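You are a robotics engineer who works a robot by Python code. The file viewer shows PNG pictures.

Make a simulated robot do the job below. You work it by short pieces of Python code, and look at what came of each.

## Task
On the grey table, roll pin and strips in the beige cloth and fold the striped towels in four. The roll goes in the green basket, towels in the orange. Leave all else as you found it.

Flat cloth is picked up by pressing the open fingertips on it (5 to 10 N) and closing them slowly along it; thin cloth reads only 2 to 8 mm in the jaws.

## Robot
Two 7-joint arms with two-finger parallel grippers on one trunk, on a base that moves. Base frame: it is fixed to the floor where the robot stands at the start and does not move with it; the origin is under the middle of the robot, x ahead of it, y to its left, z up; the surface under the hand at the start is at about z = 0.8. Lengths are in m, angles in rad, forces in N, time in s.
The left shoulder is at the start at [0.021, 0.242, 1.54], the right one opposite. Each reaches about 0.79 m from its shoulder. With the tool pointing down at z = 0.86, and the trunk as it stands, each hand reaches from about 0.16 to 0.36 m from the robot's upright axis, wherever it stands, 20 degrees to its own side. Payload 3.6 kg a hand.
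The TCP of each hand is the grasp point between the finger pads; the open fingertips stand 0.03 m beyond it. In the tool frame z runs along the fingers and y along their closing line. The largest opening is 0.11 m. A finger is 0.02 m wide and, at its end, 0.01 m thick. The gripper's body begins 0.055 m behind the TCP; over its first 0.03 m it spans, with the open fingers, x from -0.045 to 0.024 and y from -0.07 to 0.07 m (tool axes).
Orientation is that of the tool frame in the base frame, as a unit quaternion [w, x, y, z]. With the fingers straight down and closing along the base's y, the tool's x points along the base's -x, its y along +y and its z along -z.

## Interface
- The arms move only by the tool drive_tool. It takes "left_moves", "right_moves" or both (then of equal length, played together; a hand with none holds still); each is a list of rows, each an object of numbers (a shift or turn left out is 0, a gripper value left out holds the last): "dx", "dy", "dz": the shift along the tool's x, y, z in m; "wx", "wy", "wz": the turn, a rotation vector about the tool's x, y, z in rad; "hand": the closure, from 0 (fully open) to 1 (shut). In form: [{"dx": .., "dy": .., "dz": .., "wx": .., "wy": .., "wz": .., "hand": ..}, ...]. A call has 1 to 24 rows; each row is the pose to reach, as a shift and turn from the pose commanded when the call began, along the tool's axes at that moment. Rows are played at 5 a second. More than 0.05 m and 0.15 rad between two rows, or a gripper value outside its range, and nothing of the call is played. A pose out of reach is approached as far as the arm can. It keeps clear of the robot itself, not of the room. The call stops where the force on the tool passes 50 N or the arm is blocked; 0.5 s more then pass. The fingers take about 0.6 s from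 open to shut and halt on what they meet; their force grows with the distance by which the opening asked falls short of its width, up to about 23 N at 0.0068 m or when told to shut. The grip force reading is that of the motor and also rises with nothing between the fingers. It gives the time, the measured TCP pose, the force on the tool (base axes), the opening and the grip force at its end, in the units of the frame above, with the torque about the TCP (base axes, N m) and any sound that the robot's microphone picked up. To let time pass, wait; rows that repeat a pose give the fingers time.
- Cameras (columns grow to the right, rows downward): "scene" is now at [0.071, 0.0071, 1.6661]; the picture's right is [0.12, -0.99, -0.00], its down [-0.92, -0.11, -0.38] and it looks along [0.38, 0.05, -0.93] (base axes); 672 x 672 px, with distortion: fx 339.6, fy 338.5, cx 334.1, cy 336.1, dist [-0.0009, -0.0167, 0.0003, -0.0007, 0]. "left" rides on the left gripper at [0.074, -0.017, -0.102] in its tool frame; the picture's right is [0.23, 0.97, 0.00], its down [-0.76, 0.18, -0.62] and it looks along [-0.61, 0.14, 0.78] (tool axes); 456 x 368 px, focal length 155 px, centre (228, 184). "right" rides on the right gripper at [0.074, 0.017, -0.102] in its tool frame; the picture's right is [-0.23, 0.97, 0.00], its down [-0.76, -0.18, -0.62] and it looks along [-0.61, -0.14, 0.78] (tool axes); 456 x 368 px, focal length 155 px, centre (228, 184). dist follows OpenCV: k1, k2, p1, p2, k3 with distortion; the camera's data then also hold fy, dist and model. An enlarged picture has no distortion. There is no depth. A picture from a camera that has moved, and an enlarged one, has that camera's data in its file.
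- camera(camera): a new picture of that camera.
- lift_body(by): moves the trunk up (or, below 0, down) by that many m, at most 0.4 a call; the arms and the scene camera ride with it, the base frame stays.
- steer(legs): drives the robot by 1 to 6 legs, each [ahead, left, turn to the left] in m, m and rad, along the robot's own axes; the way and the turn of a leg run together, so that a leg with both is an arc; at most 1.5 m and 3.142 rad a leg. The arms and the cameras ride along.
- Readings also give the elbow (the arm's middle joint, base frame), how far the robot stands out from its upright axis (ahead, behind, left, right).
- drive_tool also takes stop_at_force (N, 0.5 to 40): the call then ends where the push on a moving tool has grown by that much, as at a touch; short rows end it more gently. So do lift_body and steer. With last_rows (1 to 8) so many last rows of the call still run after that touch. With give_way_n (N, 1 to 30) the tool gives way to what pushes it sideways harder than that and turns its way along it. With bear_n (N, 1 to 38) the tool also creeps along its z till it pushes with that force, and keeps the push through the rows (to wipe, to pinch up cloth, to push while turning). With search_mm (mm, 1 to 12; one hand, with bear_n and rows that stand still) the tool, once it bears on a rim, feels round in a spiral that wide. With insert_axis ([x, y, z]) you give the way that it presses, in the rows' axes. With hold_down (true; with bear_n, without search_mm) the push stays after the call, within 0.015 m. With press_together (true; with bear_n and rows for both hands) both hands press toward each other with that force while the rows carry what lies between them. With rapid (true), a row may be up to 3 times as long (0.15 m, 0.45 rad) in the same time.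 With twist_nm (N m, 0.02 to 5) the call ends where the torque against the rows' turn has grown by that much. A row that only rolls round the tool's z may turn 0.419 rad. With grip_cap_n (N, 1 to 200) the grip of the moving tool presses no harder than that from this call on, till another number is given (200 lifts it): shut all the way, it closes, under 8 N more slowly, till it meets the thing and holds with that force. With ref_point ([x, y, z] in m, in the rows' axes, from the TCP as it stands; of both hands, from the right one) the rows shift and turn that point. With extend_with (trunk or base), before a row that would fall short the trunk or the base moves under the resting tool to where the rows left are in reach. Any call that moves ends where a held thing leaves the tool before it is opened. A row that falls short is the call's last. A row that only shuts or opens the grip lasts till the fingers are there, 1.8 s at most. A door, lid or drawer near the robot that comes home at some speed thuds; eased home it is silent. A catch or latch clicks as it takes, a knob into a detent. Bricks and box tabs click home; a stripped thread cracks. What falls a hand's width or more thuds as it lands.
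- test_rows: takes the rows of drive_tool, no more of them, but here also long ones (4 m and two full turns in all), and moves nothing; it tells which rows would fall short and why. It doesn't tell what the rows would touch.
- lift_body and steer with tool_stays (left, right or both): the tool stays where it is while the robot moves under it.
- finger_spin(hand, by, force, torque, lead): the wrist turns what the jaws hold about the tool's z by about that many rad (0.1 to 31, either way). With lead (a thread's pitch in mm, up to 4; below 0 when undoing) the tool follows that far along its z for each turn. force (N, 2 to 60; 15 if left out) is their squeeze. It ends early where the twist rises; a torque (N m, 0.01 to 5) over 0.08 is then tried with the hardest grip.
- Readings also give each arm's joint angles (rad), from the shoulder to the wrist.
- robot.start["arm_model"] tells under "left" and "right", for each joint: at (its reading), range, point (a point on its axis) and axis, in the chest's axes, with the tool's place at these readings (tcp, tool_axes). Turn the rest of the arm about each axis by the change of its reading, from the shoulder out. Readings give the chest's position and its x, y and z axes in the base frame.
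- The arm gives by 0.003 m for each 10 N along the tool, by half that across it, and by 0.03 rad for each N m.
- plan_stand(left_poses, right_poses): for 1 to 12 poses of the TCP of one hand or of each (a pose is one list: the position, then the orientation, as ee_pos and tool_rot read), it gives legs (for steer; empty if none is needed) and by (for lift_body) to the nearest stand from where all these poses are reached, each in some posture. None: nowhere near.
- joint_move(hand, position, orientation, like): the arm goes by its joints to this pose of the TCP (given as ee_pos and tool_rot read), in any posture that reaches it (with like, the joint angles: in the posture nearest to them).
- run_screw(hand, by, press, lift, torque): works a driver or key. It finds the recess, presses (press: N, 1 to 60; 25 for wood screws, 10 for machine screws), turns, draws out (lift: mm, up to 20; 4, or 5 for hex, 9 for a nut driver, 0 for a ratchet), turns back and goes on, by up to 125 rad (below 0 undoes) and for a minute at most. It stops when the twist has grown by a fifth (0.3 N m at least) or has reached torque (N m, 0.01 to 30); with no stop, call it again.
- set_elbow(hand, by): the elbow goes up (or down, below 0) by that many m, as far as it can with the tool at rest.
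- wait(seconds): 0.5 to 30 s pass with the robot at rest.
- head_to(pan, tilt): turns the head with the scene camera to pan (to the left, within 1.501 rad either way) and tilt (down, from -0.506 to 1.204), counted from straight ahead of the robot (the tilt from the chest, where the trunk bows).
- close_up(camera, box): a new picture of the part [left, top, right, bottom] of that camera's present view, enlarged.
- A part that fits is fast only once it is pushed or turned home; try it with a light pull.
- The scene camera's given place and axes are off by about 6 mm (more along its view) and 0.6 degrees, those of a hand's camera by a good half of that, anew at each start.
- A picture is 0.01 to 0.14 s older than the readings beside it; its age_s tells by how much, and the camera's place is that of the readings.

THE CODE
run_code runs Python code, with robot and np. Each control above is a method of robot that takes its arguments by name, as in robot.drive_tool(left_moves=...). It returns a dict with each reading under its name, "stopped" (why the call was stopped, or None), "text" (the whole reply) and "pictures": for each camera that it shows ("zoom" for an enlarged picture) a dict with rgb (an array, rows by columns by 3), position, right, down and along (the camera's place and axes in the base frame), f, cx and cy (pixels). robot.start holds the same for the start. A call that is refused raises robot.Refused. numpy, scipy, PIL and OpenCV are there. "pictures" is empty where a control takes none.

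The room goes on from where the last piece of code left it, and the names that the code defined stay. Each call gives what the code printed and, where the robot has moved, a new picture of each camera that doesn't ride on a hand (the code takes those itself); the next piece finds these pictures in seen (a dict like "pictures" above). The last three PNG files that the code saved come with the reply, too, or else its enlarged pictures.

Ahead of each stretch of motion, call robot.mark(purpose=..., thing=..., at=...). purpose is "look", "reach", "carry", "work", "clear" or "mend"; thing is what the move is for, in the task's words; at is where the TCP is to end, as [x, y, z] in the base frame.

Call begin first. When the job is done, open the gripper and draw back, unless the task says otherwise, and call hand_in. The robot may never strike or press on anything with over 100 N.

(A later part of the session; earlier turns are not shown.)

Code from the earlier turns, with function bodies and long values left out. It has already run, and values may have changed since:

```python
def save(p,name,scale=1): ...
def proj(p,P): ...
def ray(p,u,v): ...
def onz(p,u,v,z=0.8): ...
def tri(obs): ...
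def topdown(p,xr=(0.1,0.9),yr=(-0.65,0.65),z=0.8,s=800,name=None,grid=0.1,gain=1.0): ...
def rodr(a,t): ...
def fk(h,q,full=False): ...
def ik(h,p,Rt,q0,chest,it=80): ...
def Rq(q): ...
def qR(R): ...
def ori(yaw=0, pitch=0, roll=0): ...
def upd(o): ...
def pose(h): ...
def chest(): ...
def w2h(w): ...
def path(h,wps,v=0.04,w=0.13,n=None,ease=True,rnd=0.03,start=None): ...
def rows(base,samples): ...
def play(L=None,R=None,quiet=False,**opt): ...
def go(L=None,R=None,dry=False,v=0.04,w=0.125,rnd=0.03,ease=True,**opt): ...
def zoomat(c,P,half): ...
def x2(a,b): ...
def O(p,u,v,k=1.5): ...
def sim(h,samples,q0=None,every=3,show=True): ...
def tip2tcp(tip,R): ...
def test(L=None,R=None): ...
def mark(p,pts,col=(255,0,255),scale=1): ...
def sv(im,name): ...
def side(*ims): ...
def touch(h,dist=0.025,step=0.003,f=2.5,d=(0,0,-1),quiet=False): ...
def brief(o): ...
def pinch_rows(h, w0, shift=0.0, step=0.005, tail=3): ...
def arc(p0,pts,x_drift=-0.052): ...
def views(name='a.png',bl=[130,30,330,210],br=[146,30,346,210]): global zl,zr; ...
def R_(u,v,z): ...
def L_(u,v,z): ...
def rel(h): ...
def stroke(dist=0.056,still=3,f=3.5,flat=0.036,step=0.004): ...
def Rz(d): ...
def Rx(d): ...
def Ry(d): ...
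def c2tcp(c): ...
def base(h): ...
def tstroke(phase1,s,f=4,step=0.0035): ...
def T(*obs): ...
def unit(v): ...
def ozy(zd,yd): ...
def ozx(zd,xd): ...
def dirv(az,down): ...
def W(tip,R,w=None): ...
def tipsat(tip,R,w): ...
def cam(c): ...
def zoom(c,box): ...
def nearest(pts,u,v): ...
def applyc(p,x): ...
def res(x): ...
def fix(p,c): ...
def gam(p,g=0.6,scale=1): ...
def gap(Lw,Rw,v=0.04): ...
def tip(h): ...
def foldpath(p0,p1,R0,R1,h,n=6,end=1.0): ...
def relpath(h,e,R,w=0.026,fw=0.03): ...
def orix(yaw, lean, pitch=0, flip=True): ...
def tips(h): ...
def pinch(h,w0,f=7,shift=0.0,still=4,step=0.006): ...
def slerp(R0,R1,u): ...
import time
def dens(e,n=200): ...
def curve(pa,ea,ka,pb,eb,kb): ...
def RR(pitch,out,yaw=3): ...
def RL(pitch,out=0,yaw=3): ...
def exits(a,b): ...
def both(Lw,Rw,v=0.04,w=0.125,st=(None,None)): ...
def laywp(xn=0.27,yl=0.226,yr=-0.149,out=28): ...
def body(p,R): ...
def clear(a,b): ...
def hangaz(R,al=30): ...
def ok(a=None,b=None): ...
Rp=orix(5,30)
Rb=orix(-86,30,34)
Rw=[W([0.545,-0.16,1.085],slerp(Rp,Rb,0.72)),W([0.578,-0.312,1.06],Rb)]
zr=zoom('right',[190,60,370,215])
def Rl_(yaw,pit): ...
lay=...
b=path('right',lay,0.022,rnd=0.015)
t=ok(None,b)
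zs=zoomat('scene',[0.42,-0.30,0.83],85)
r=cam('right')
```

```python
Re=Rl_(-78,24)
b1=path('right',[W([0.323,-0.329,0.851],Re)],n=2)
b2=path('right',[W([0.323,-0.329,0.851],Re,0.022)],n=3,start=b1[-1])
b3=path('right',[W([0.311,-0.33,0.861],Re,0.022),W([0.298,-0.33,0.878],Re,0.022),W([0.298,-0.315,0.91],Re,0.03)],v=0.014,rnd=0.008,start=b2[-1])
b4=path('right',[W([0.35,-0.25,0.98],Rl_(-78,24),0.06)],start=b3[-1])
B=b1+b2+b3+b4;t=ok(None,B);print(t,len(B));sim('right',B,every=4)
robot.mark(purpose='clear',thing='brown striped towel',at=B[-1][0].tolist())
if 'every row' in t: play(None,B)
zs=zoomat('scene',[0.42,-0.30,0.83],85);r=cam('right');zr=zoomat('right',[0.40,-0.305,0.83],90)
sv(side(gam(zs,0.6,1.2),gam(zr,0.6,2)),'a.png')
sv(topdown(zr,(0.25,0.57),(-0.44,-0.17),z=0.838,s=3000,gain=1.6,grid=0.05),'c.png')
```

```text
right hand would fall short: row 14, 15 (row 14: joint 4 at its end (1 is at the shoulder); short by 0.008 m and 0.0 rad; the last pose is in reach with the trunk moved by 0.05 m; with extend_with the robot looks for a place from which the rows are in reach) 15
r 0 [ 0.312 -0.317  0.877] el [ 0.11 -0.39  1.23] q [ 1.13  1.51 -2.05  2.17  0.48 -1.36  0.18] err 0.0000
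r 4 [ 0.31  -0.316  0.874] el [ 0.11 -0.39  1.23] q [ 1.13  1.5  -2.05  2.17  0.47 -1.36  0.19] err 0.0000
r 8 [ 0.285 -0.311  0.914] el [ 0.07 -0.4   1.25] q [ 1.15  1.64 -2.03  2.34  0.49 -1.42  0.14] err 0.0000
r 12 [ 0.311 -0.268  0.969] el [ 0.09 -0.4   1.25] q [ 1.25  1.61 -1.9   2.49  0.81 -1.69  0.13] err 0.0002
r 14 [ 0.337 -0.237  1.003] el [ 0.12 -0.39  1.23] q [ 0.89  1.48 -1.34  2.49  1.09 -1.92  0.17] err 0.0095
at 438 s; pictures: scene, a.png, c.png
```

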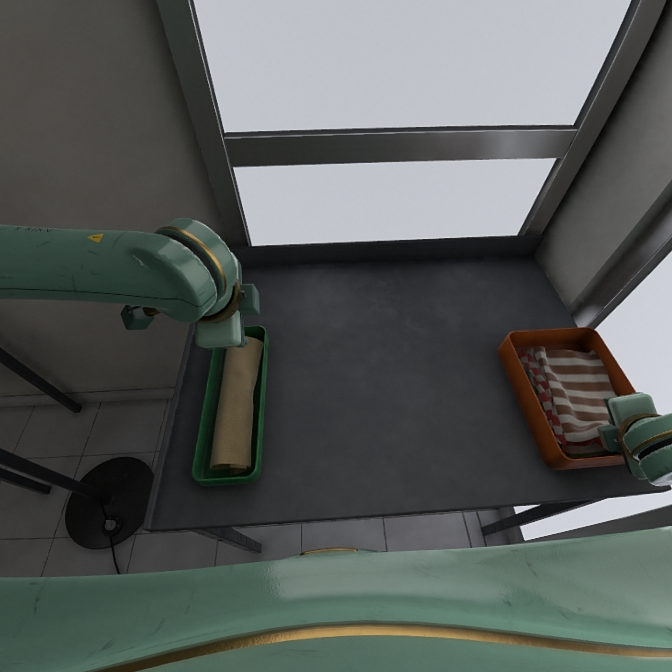

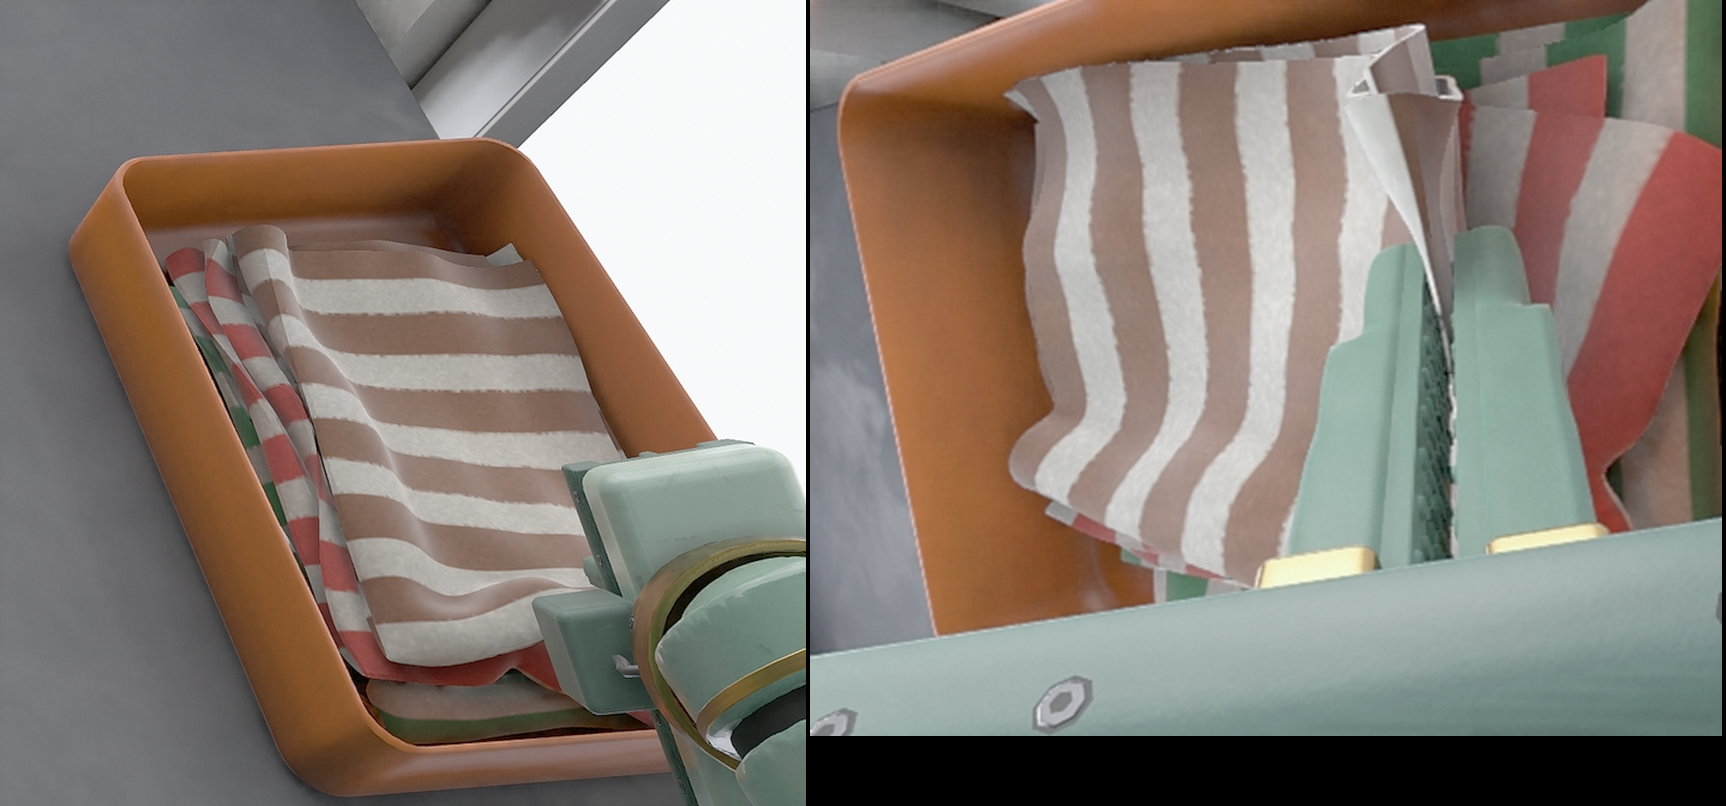

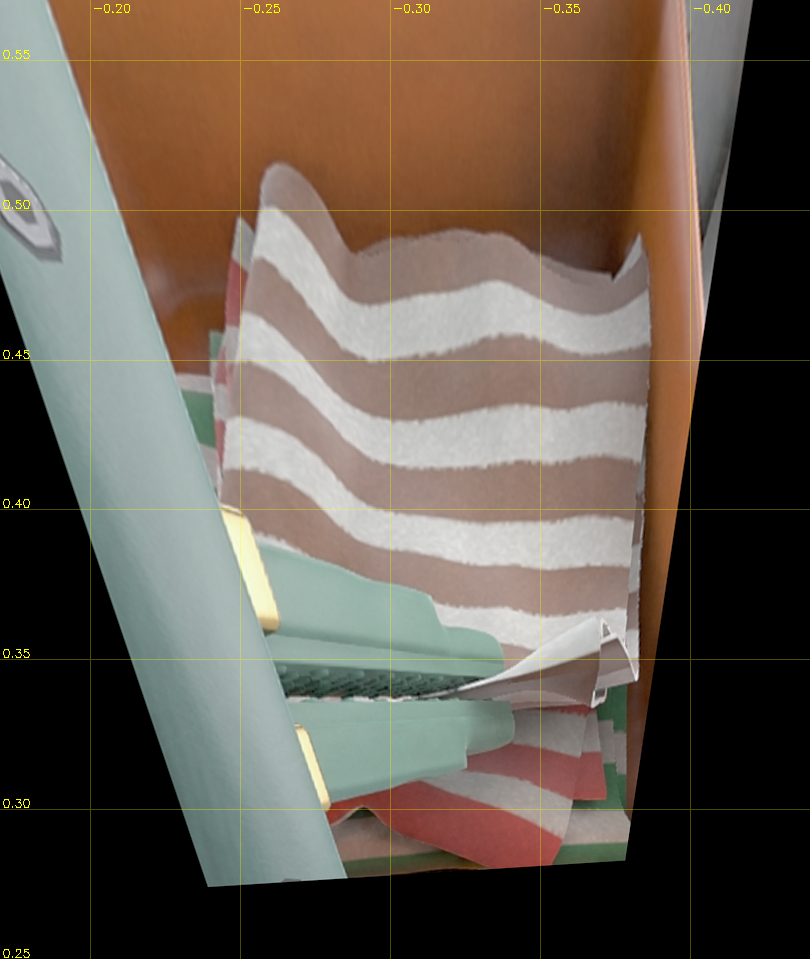

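```python
Re=Rl_(-78,42)
P=np.array([0.322,-0.328,0.853])
b1=path('right',[W(P,Re)],w=0.1)
b2=path('right',[W(P,Re,0.02)],n=2,start=b1[-1])
b3=path('right',[W(P+[-0.014,0,0.009],Re,0.02),W(P+[-0.03,0.004,0.03],Re,0.022)],v=0.013,rnd=0.008,start=b2[-1])
b4=path('right',[W([0.31,-0.31,0.925],Rl_(-78,33),0.04),W([0.385,-0.26,0.975],Rl_(-78,26),0.06)],v=0.03,start=b3[-1])
B=b1+b2+b3+b4;t=ok(None,B);print(t,len(B));sim('right',B,every=3)
# clearance of hand over the near rim and table
def dense(p,R,w):
    pts=[(sx*0.01,sy*(w/2+0.012+(0.005 if z<0.005 else 0)),z) for sx in(-1,1) for sy in(-1,1) for z in np.arange(0.03,-0.056,-0.005)]
    pts+=[(x,y,z) for x in(-0.045,0.024) for y in np.arange(-0.07,0.071,0.01) for z in(-0.055,-0.07,-0.085)]
    return p+np.array(pts)@R.T
for p,R,h in B:
    q=dense(p,R,0.11*(1-h));m=q[(np.abs(q[:,0]-0.272)<0.012)&(q[:,1]<-0.21)];print(round(m[:,2].min(),3) if len(m) else None,round(q[36*2:,2].min(),3),end=' | ')
```

```text
every row is in reach 17
r 0 [ 0.311 -0.317  0.878] el [ 0.1  -0.4   1.23] q [ 1.11  1.51 -2.06  2.18  0.36 -1.35  0.28] err 0.0000
r 3 [ 0.302 -0.316  0.872] el [ 0.11 -0.39  1.22] q [ 1.    1.48 -2.13  2.15  0.01 -1.43  0.68] err 0.0000
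r 6 [ 0.293 -0.316  0.877] el [ 0.1  -0.4   1.23] q [ 0.99  1.51 -2.14  2.18 -0.   -1.44  0.68] err 0.0002
r 9 [ 0.272 -0.312  0.902] el [ 0.08 -0.4   1.25] q [ 0.99  1.6  -2.15  2.29 -0.03 -1.47  0.65] err 0.0002
r 12 [ 0.306 -0.289  0.954] el [ 0.07 -0.4   1.26] q [ 1.14  1.66 -1.94  2.45  0.48 -1.51  0.22] err 0.0000
r 15 [ 0.36  -0.254  0.991] el [ 0.12 -0.39  1.24] q [ 1.29  1.5  -1.78  2.43  0.95 -1.75  0.13] err 0.0000
r 16 [ 0.371 -0.247  0.998] el [ 0.13 -0.39  1.24] q [ 1.32  1.47 -1.76  2.41  1.03 -1.8   0.13] err 0.0000
0.884 0.865 | 0.876 0.856 | 0.868 0.847 | 0.865 0.84 | 0.859 0.84 | 0.853 0.84 | 0.852 0.846 | 0.854 0.854 | 0.857 0.863 | 0.864 0.87 | 0.878 0.891 | 0.899 0.916 | 0.925 0.936 | 0.953 0.951 | 0.97 0.965 | 1.012 0.979 | 1.021 0.988 |
at 438 s; pictures: scene
```

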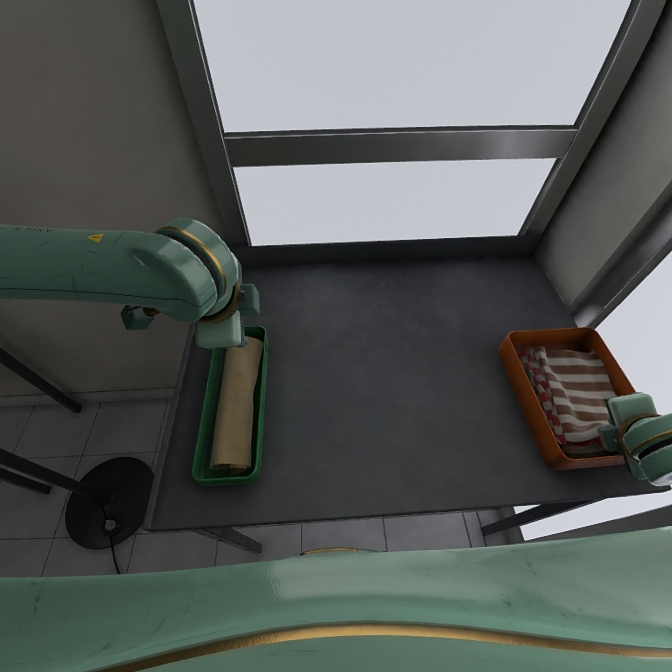

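```python
Re=Rl_(-78,36)
P=np.array([0.323,-0.328,0.856])
b1=path('right',[W(P,Re)],w=0.1)
b2=path('right',[W(P,Re,0.018)],n=2,start=b1[-1])
b3=path('right',[W(P+[-0.013,0,0.012],Re,0.018),W(P+[-0.027,0.004,0.034],Re,0.02)],v=0.013,rnd=0.008,start=b2[-1])
b4=path('right',[W([0.315,-0.31,0.925],Rl_(-78,31),0.04),W([0.385,-0.26,0.975],Rl_(-78,26),0.06)],v=0.03,start=b3[-1])
B=b1+b2+b3+b4;t=ok(None,B);print(t,len(B))
cl=[]
for p,R,h in B:
    q=dense(p,R,0.11*(1-h));m=q[(np.abs(q[:,0]-0.272)<0.012)&(q[:,1]<-0.21)];cl.append(m[:,2].min() if len(m) else 1)
print(np.round(cl,3))
robot.mark(purpose='clear',thing='brown striped towel',at=B[-1][0].tolist())
if 'every row' in t and min(cl)>0.861:
    play(None,B)
    zs=zoomat('scene',[0.42,-0.30,0.83],85);r=cam('right');zr=zoomat('right',[0.40,-0.305,0.83],90)
    sv(side(gam(zs,0.6,1.2),gam(zr,0.6,2)),'a.png')
    sv(topdown(zr,(0.25,0.57),(-0.44,-0.17),z=0.838,s=3000,gain=1.6,grid=0.05),'c.png')
```

```text
every row is in reach 15
[0.885 0.878 0.872 0.866 0.86  0.86  0.866 0.869 0.873 0.891 0.918 0.945
 0.968 1.011 1.021]
at 438 s; pictures: scene
```

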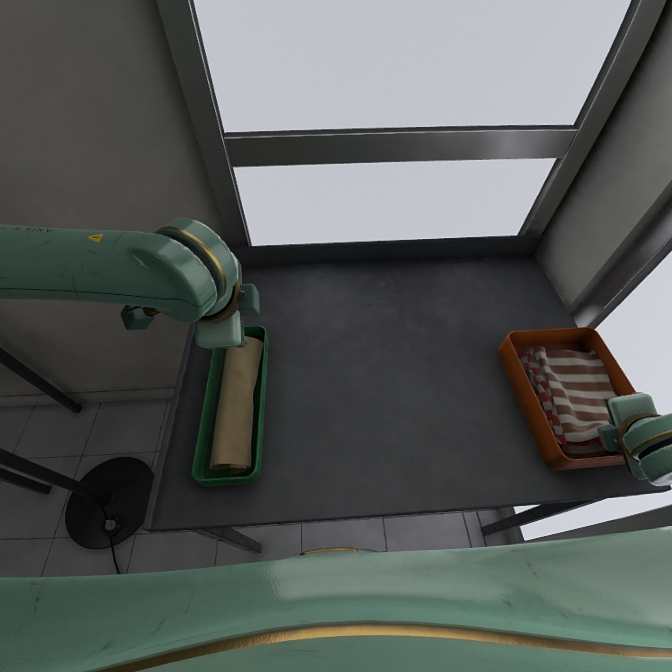

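```python
B=[(p+np.array([0,0,0.002]),R,h) for p,R,h in B]
t=ok(None,B);print(t)
robot.mark(purpose='clear',thing='brown striped towel',at=B[-1][0].tolist())
if 'every row' in t:
    play(None,B)
    zs=zoomat('scene',[0.42,-0.30,0.83],85);r=cam('right');zr=zoomat('right',[0.40,-0.305,0.83],90)
    sv(side(gam(zs,0.6,1.2),gam(zr,0.6,2)),'a.png')
    sv(topdown(zr,(0.25,0.57),(-0.44,-0.17),z=0.838,s=3000,gain=1.6,grid=0.05),'c.png')
```

```text
every row is in reach
t=442.2 stop=None
 l p=[0.4257, 0.2974, 1.0267] F=[0.2, -0.2, 0.4] w=0.0591 gf=0.0 q=[1.61, 0.61, -1.78, 2.14, 1.44, -1.7, 0.59] el=[0.28, 0.57, 1.25]
 r p=[0.3697, -0.2461, 1.0005] F=[-0.7, -0.4, 0.6] w=0.0597 gf=0.1 q=[1.28, 1.47, -1.71, 2.42, 1.04, -1.81, 0.12] el=[0.13, -0.39, 1.24]
 !! stops so far: 1
at 442 s; pictures: scene, a.png, c.png
```

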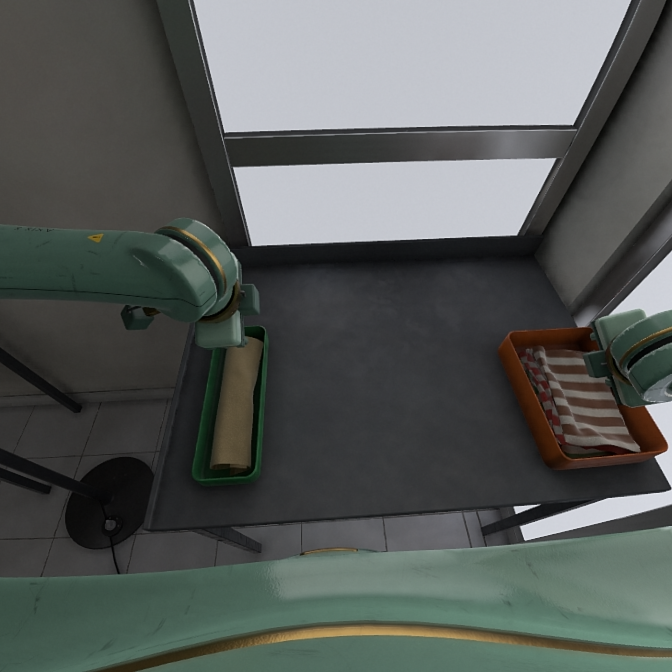

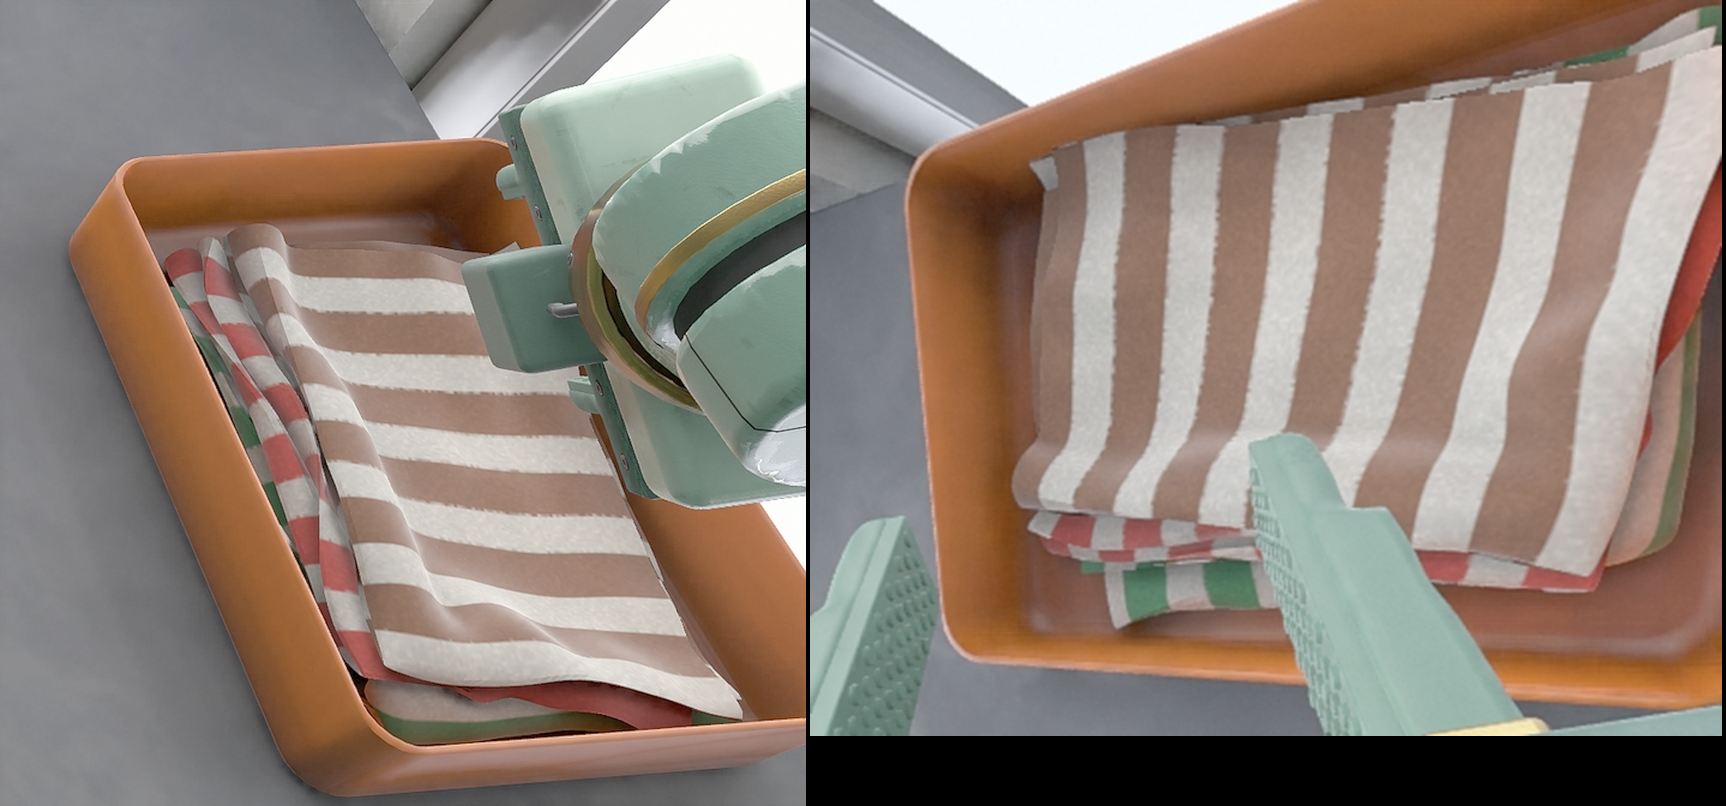

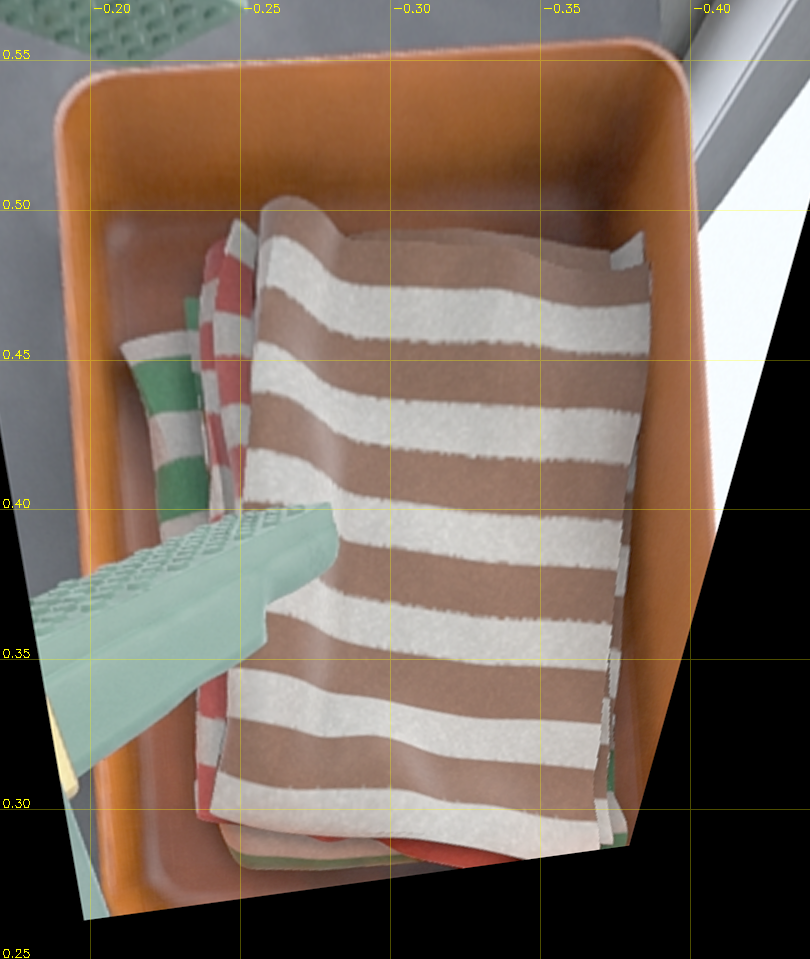

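```python
zr=zoomat('right',[0.43,-0.225,0.81],32);sv(gam(zr,0.5,2.2),'a.png')
zs=zoom('scene',[555,415,655,475]);zr2=zoomat('right',[0.295,-0.31,0.83],62)
sv(gam(zs,0.55,2),'b.png');sv(gam(zr2,0.55,2.4),'c.png');print(zs['rgb'].shape)
```

```text
(672, 672, 3)
at 442 s; pictures: a.png, b.png, c.png
```

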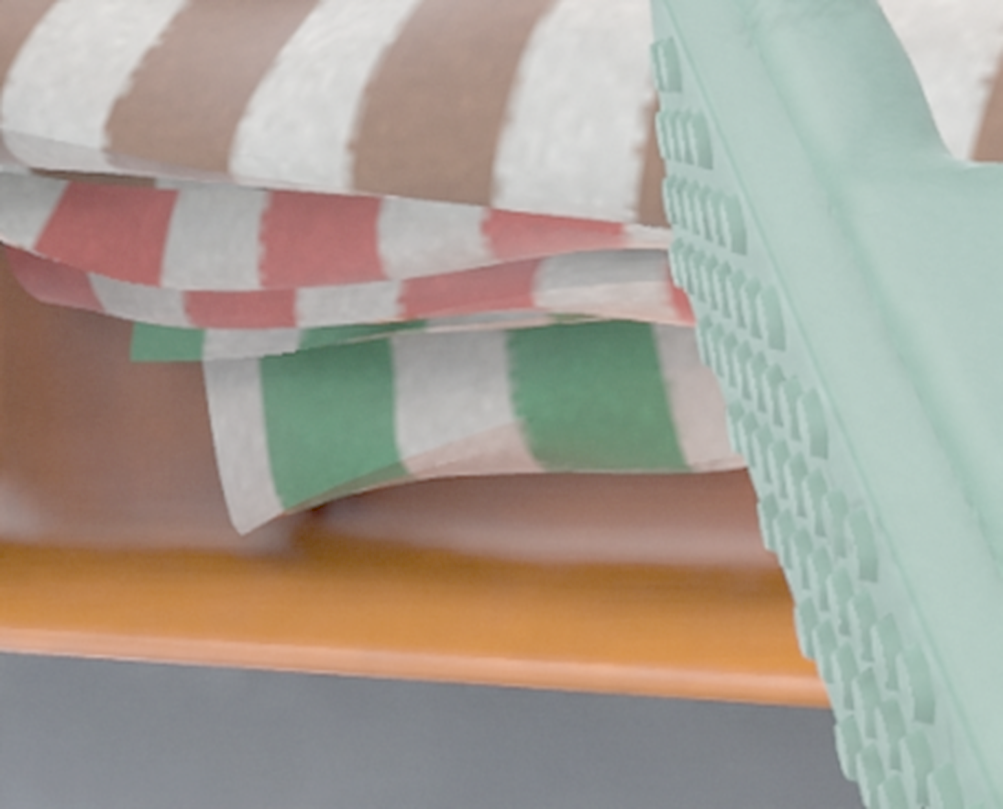

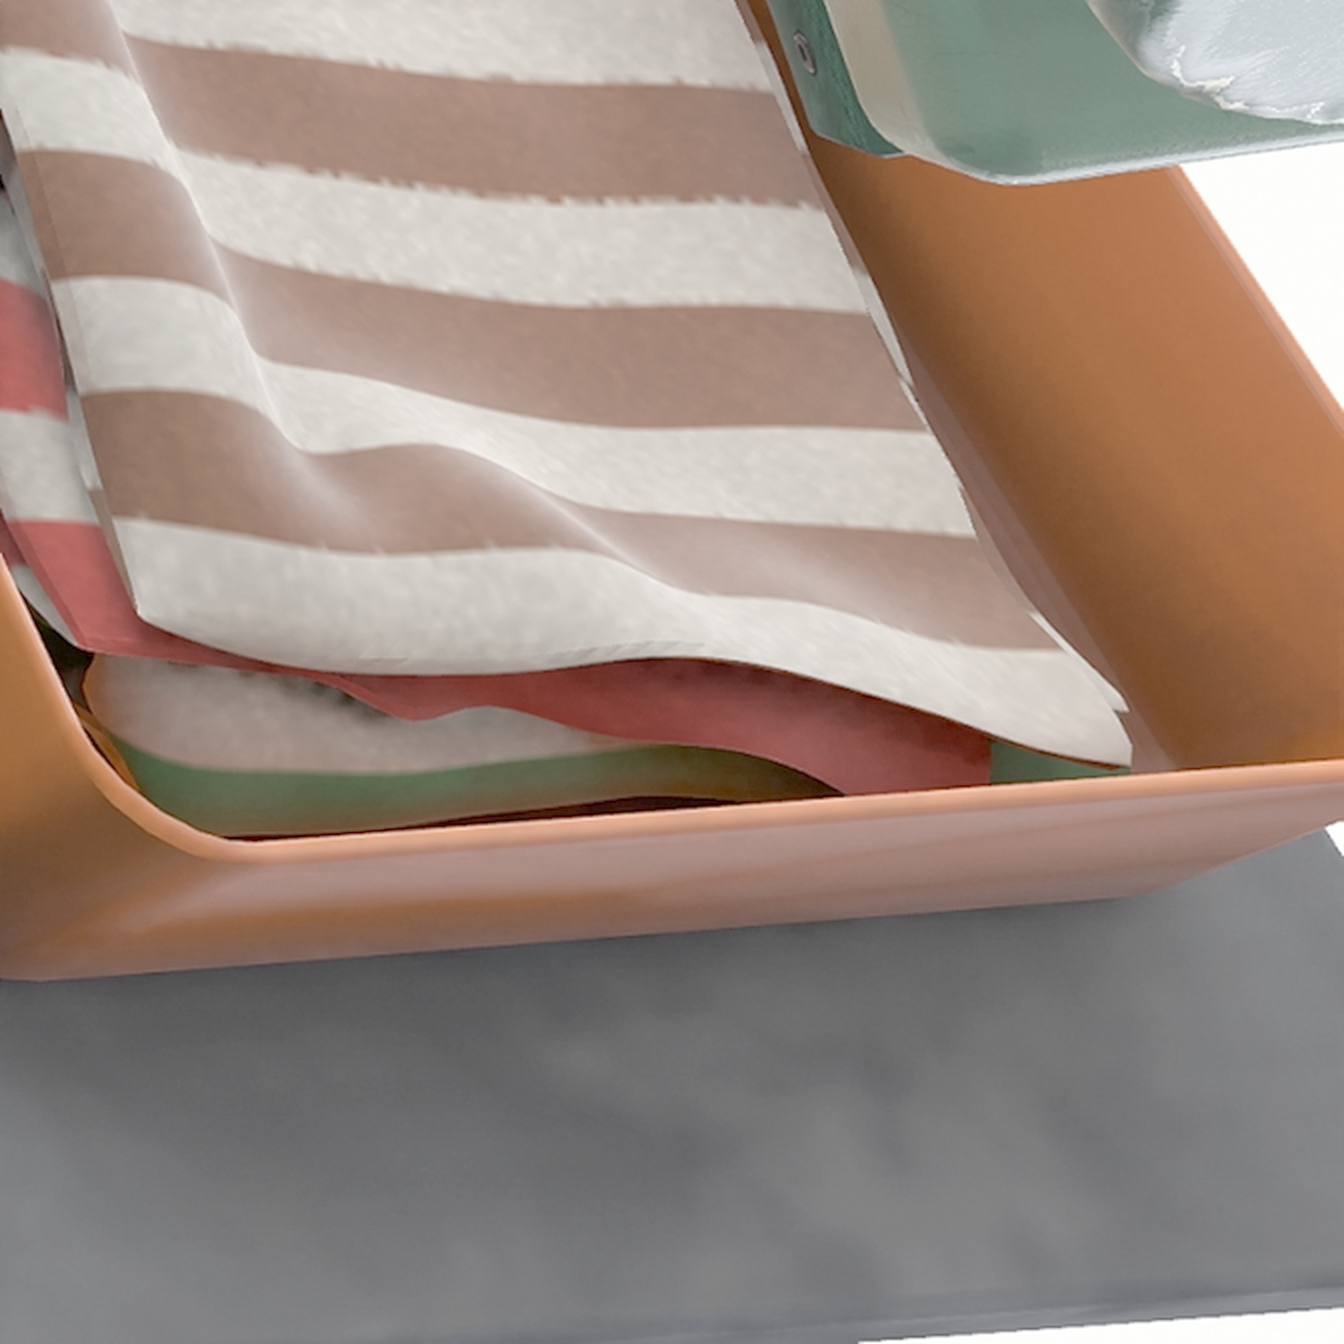

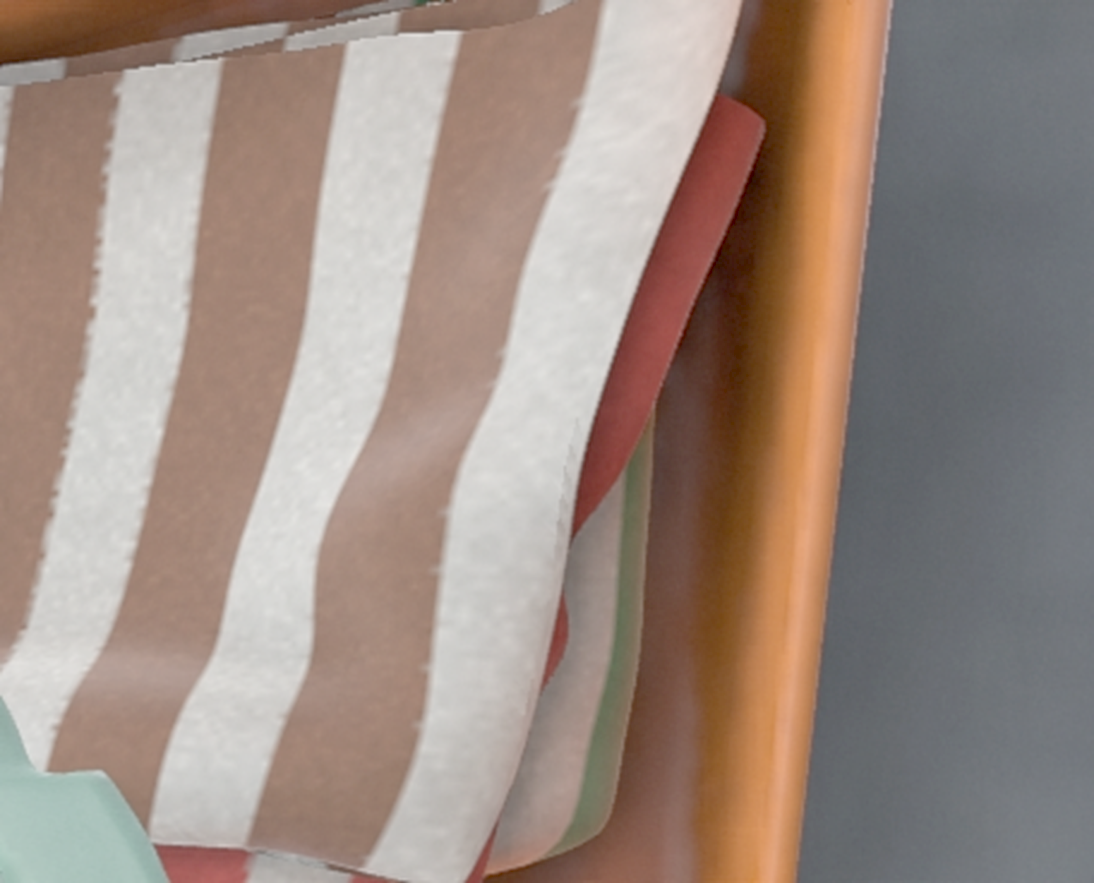

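```python
print('brown apex')
C=curve(zs,np.array([(140,615),(250,660),(400,676),(550,668),(680,658),(800,675),(950,718),(1050,752),(1130,766)],float),2,zr2,np.array([(455,900),(490,830),(520,760),(545,680),(570,540),(590,430),(620,330),(660,230),(700,130),(725,60),(745,0)],float),2.4)
print('stripe line')
C=curve(zs,np.array([(120,518),(300,548),(450,553),(580,548),(700,595),(830,605),(950,645),(1060,651)],float),2,zr2,np.array([(365,865),(410,770),(428,680),(440,570),(460,465),(498,370),(520,290),(550,190),(580,100),(602,0)],float),2.4)
print('red');T((zs,990,742,2),(zr2,718,95,2.4))
C=curve(zs,np.array([(420,720),(490,707),(560,725),(660,743),(760,757),(840,792)],float),2,zr2,np.array([(545,685),(567,630),(565,590),(575,535),(620,470),(660,390),(710,260),(765,125)],float),2.4)
print('green');C=curve(zs,np.array([(250,835),(450,820),(600,800),(720,797)],float),2,zr2,np.array([(560,855),(605,830),(625,740),(640,600),(655,420)],float),2.4)
print('rim');C=curve(zs,np.array([(260,842),(500,823),(800,800),(1100,777)],float),2,zr2,np.array([(765,883),(790,600),(820,300),(850,0)],float),2.4)
```

```text
brown apex
[ 0.3   -0.239  0.849] 0.0009 0
[ 0.295 -0.252  0.848] 0.0001 18
[ 0.292 -0.269  0.851] 0.0 43
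[ 0.292 -0.284  0.857] 0.0 67
[ 0.291 -0.297  0.862] 0.0 89
[ 0.29  -0.314  0.86 ] 0.0 116
[ 0.286 -0.334  0.856] 0.0 152
[ 0.283 -0.348  0.852] 0.0001 178
[ 0.281 -0.357  0.852] 0.0001 196
stripe line
[ 0.313 -0.244  0.846] 0.0015 0
[ 0.308 -0.259  0.855] 0.0001 22
[ 0.306 -0.277  0.858] 0.0001 49
[ 0.306 -0.293  0.86 ] 0.0 74
[ 0.304 -0.314  0.85 ] 0.0001 108
[ 0.301 -0.327  0.853] 0.0 133
[ 0.298 -0.347  0.847] 0.0001 165
[ 0.297 -0.358  0.849] 0.0001 189
red
[ 0.284  -0.3484  0.8458] [0.0027 0.0027]
[ 0.29  -0.277  0.84 ] 0.0 10
[ 0.29  -0.282  0.846] 0.0 23
[ 0.29  -0.295  0.84 ] 0.0 53
[ 0.286 -0.304  0.845] 0.0 79
[ 0.283 -0.313  0.848] 0.0 107
[ 0.28  -0.326  0.843] 0.0 140
green
[ 0.279 -0.258  0.826] 0.0 45
[ 0.28  -0.283  0.83 ] 0.0 114
[ 0.281 -0.3    0.834] 0.0 167
[ 0.281 -0.311  0.841] 0.0015 199
rim
[ 0.267 -0.242  0.853] 0.0045 0
[ 0.267 -0.255  0.875] 0.0 15
[ 0.27  -0.293  0.875] 0.0001 86
[ 0.272 -0.331  0.876] 0.0 162
at 442 s; pictures: none, as the robot has not moved
```

```python
Ra=orix(-96,25,2)
Pa=np.array([0.313,-0.312,0.852])
Rw=[W(Pa+[0.002,0.012,0.045],Ra,0.04)]
b=path('right',Rw);t=ok(None,b);print(t);sim('right',b+path('right',[W(Pa,Ra)],start=b[-1]),every=2)
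robot.mark(purpose='mend',thing='brown striped towel (lift off, to refold the two below)',at=tip2tcp(Pa,Ra).tolist())
if 'every row' in t: play(None,b)
zr3=zoomat('right',Pa,85)
sv(mark(zr3,tipsat(Pa,Ra,0.04),scale=2.4),'a.png')
zs3=zoom('scene',[545,405,645,485]);sv(gam(zs3,0.55,1.8),'b.png')
```

```text
every row is in reach
r 0 [ 0.36  -0.254  0.987] el [ 0.13 -0.39  1.24] q [ 1.28  1.47 -1.72  2.38  1.12 -1.82  0.12] err 0.0000
r 2 [ 0.336 -0.272  0.953] el [ 0.13 -0.39  1.24] q [ 1.26  1.45 -1.73  2.27  1.31 -1.8   0.1 ] err 0.0000
r 4 [ 0.315 -0.287  0.924] el [ 0.14 -0.39  1.23] q [ 1.24  1.43 -1.75  2.15  1.46 -1.78  0.05] err 0.0000
r 6 [ 0.313 -0.299  0.879] el [ 0.15 -0.38  1.22] q [ 1.16  1.38 -1.8   2.04  1.32 -1.61  0.01] err 0.0000
t=443.6 stop=None
 l p=[0.4259, 0.2975, 1.0266] F=[0.2, -0.2, 0.3] w=0.0591 gf=0.1 q=[1.61, 0.61, -1.78, 2.14, 1.44, -1.7, 0.59] el=[0.28, 0.57, 1.25]
 r p=[0.3154, -0.288, 0.9238] F=[-0.1, 0.2, 0.0] w=0.0402 gf=0.2 q=[1.21, 1.44, -1.73, 2.15, 1.45, -1.77, 0.05] el=[0.14, -0.39, 1.23]
 !! stops so far: 1
at 444 s; pictures: scene, a.png, b.png
```

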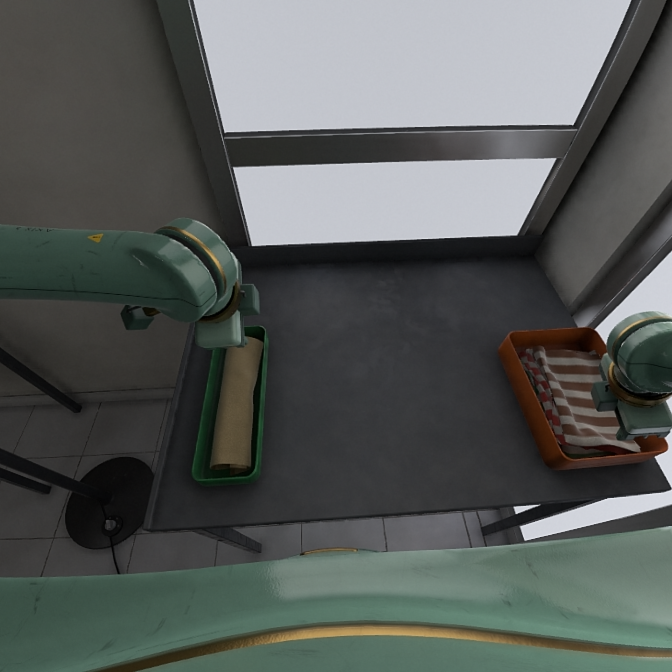

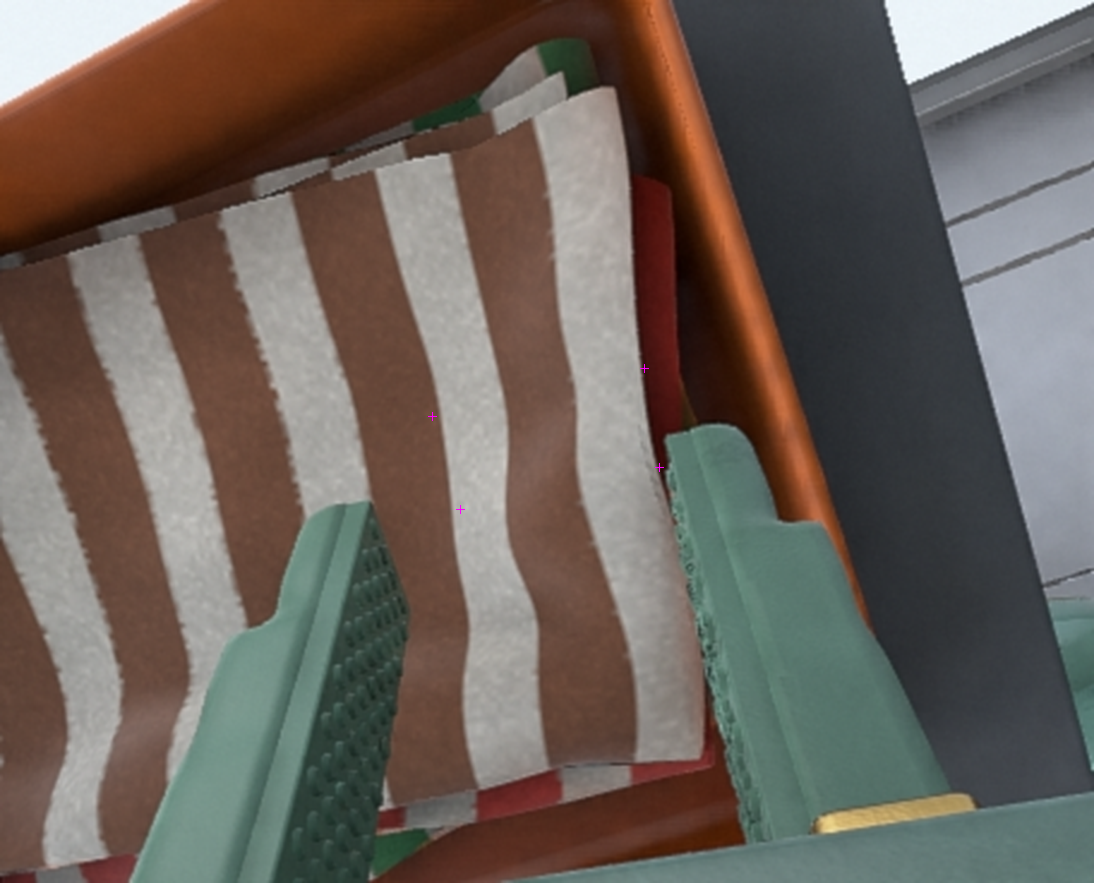

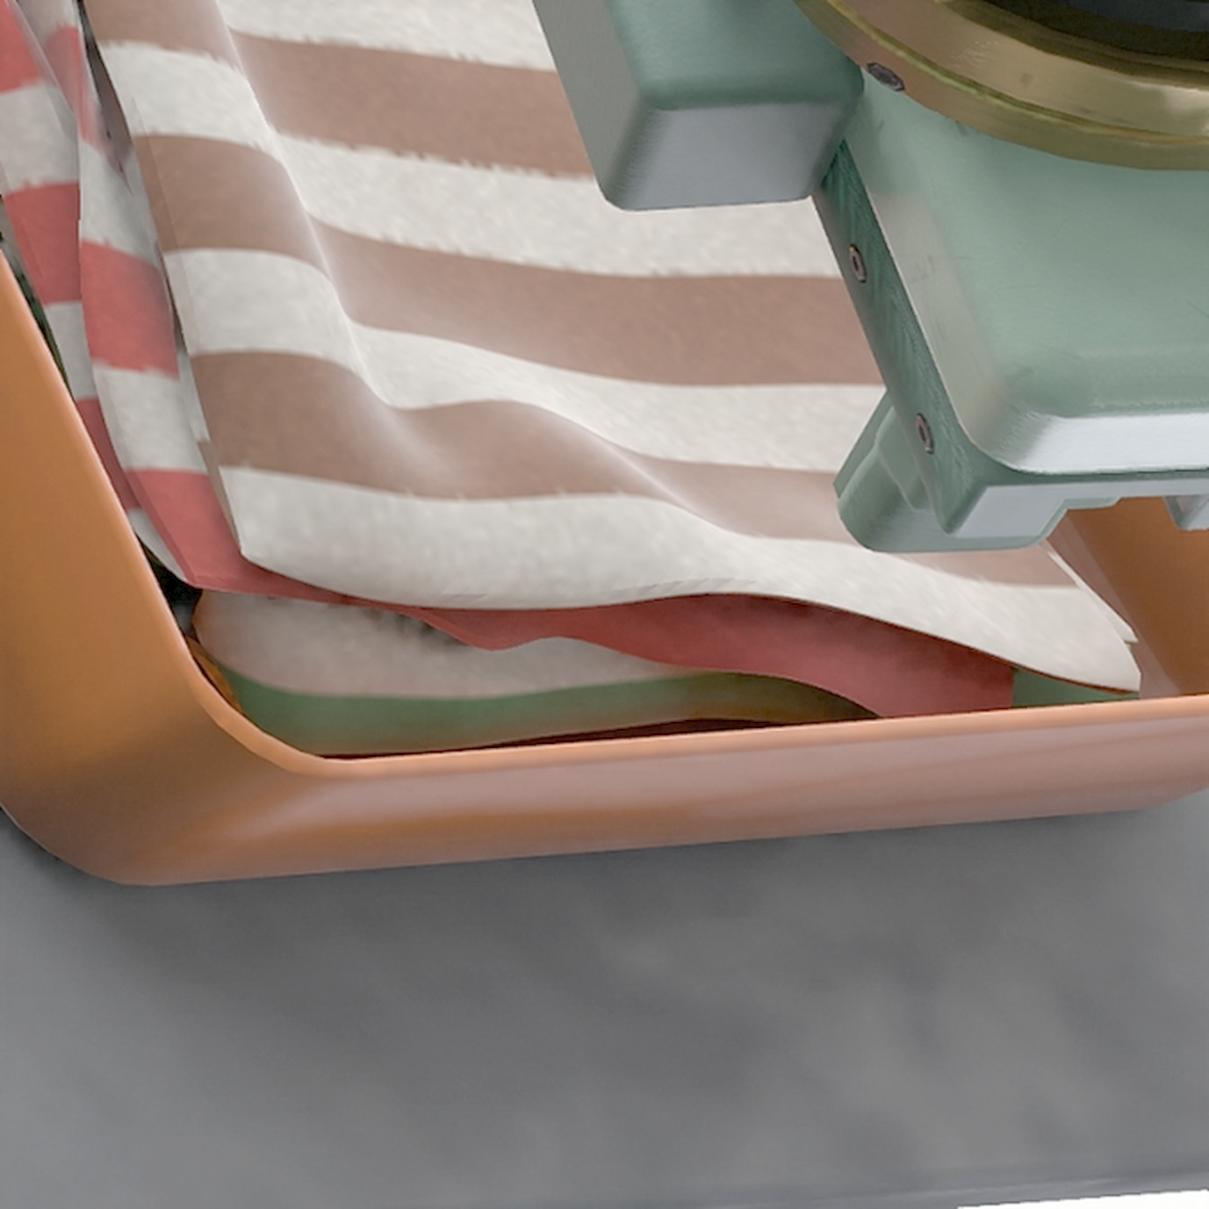

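```python
print('pts');T((zs3,243,553,1.8),(zr3,703,752,2.4));T((zs3,1139,690,1.8),(zr3,614,88,2.4));T((zs3,1014,668,1.8),(zr3,632,176,2.4))
print('brown apex')
ea=np.array([(703,752),(700,670),(688,580),(668,505),(650,420),(638,320),(633,220),(627,150),(614,88)],float)
C=curve(zs3,np.array([(350,596),(480,610),(600,604),(720,593),(830,607),(950,642),(1060,678)],float),1.8,zr3,ea,2.4)
print('lines')
C=curve(zs3,np.array([(350,487),(480,497),(620,493),(730,533),(850,543)],float),1.8,zr3,np.array([(637,762),(630,670),(605,580),(582,490),(574,400),(558,300),(550,200),(533,120)],float),2.4)
C=curve(zs3,np.array([(300,352),(400,407),(520,402),(620,450),(720,464),(830,470)],float),1.8,zr3,np.array([(547,770),(538,650),(525,590),(507,520),(507,410),(485,320),(465,240),(452,155)],float),2.4)
C=curve(zs3,np.array([(280,255),(360,328),(500,355),(620,380),(750,386),(880,384)],float),1.8,zr3,np.array([(475,790),(464,700),(467,610),(452,520),(440,420),(420,330),(395,250),(377,172)],float),2.4)
print('red')
C=curve(zs3,np.array([(650,660),(740,675),(820,690),(875,714)],float),1.8,zr3,np.array([(682,430),(679,370),(674,290),(672,190)],float),2.4)
print('rim inner')
C=curve(zs3,np.array([(500,744),(700,731),(900,717),(1100,704)],float),1.8,zr3,np.array([(835,640),(785,500),(745,390),(700,260),(660,130),(632,40)],float),2.4)
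print(zr3['position'],zs3['position'])
```

```text
pts
[ 0.302  -0.2416  0.8448] [0.0005 0.0005]
[ 0.284  -0.3681  0.841 ] [0.0008 0.0008]
[ 0.2861 -0.3523  0.8406] [0.002 0.002]
brown apex
[ 0.298 -0.258  0.841] 0.0001 24
[ 0.295 -0.275  0.842] 0.0001 48
[ 0.295 -0.289  0.847] 0.0 68
[ 0.294 -0.301  0.855] 0.0001 86
[ 0.292 -0.317  0.854] 0.0 112
[ 0.289 -0.336  0.85 ] 0.0001 144
[ 0.285 -0.353  0.846] 0.0 173
lines
[ 0.312 -0.26   0.847] 0.0001 23
[ 0.311 -0.279  0.847] 0.0 51
[ 0.31  -0.296  0.851] 0.0 77
[ 0.307 -0.317  0.843] 0.0001 110
[ 0.304 -0.331  0.846] 0.0001 135
[ 0.331 -0.258  0.851] 0.0 14
[ 0.329 -0.282  0.834] 0.0001 55
[ 0.327 -0.295  0.842] 0.0 73
[ 0.323 -0.315  0.832] 0.0001 106
[ 0.32  -0.328  0.834] 0.0 127
[ 0.319 -0.344  0.835] 0.0 153
[ 0.347 -0.262  0.85 ] 0.0 20
[ 0.343 -0.284  0.83 ] 0.0 59
[ 0.34  -0.307  0.827] 0.0001 92
[ 0.336 -0.325  0.826] 0.0 119
[ 0.334 -0.341  0.831] 0.0 145
[ 0.333 -0.357  0.836] 0.0 173
red
[ 0.289 -0.305  0.832] 0.0019 0
[ 0.287 -0.311  0.84 ] 0.0 22
[ 0.285 -0.321  0.84 ] 0.0 68
[ 0.282 -0.331  0.836] 0.0 112
rim inner
[ 0.272 -0.26   0.855] 0.0005 0
[ 0.274 -0.288  0.856] 0.0 46
[ 0.276 -0.319  0.855] 0.0 100
[ 0.278 -0.347  0.856] 0.0 154
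[ 0.2932 -0.3078  1.0475] [0.1125 0.1546 1.41  ]
at 444 s; pictures: none, as the robot has not moved
```

```python
import inspect
s=cam('scene');r=cam('right')
sv(s['rgb'],'a.png')
sv(mark(r,[[0.313,-0.312,0.85]],scale=2),'b.png')
z=zoomat('scene',[0.40,-0.30,0.84],85);sv(z['rgb'],'c.png')
print(pose('right'),tip('right'))
```

```text
(array([ 0.3154, -0.288 ,  0.9238]), array([[-0.1072, -0.9942, -0.0119],
       [-0.9031,  0.1024, -0.4171],
       [ 0.4159, -0.034 , -0.9088]])) [ 0.315  -0.3005  0.8965]
at 444 s; pictures: a.png, b.png, c.png
```

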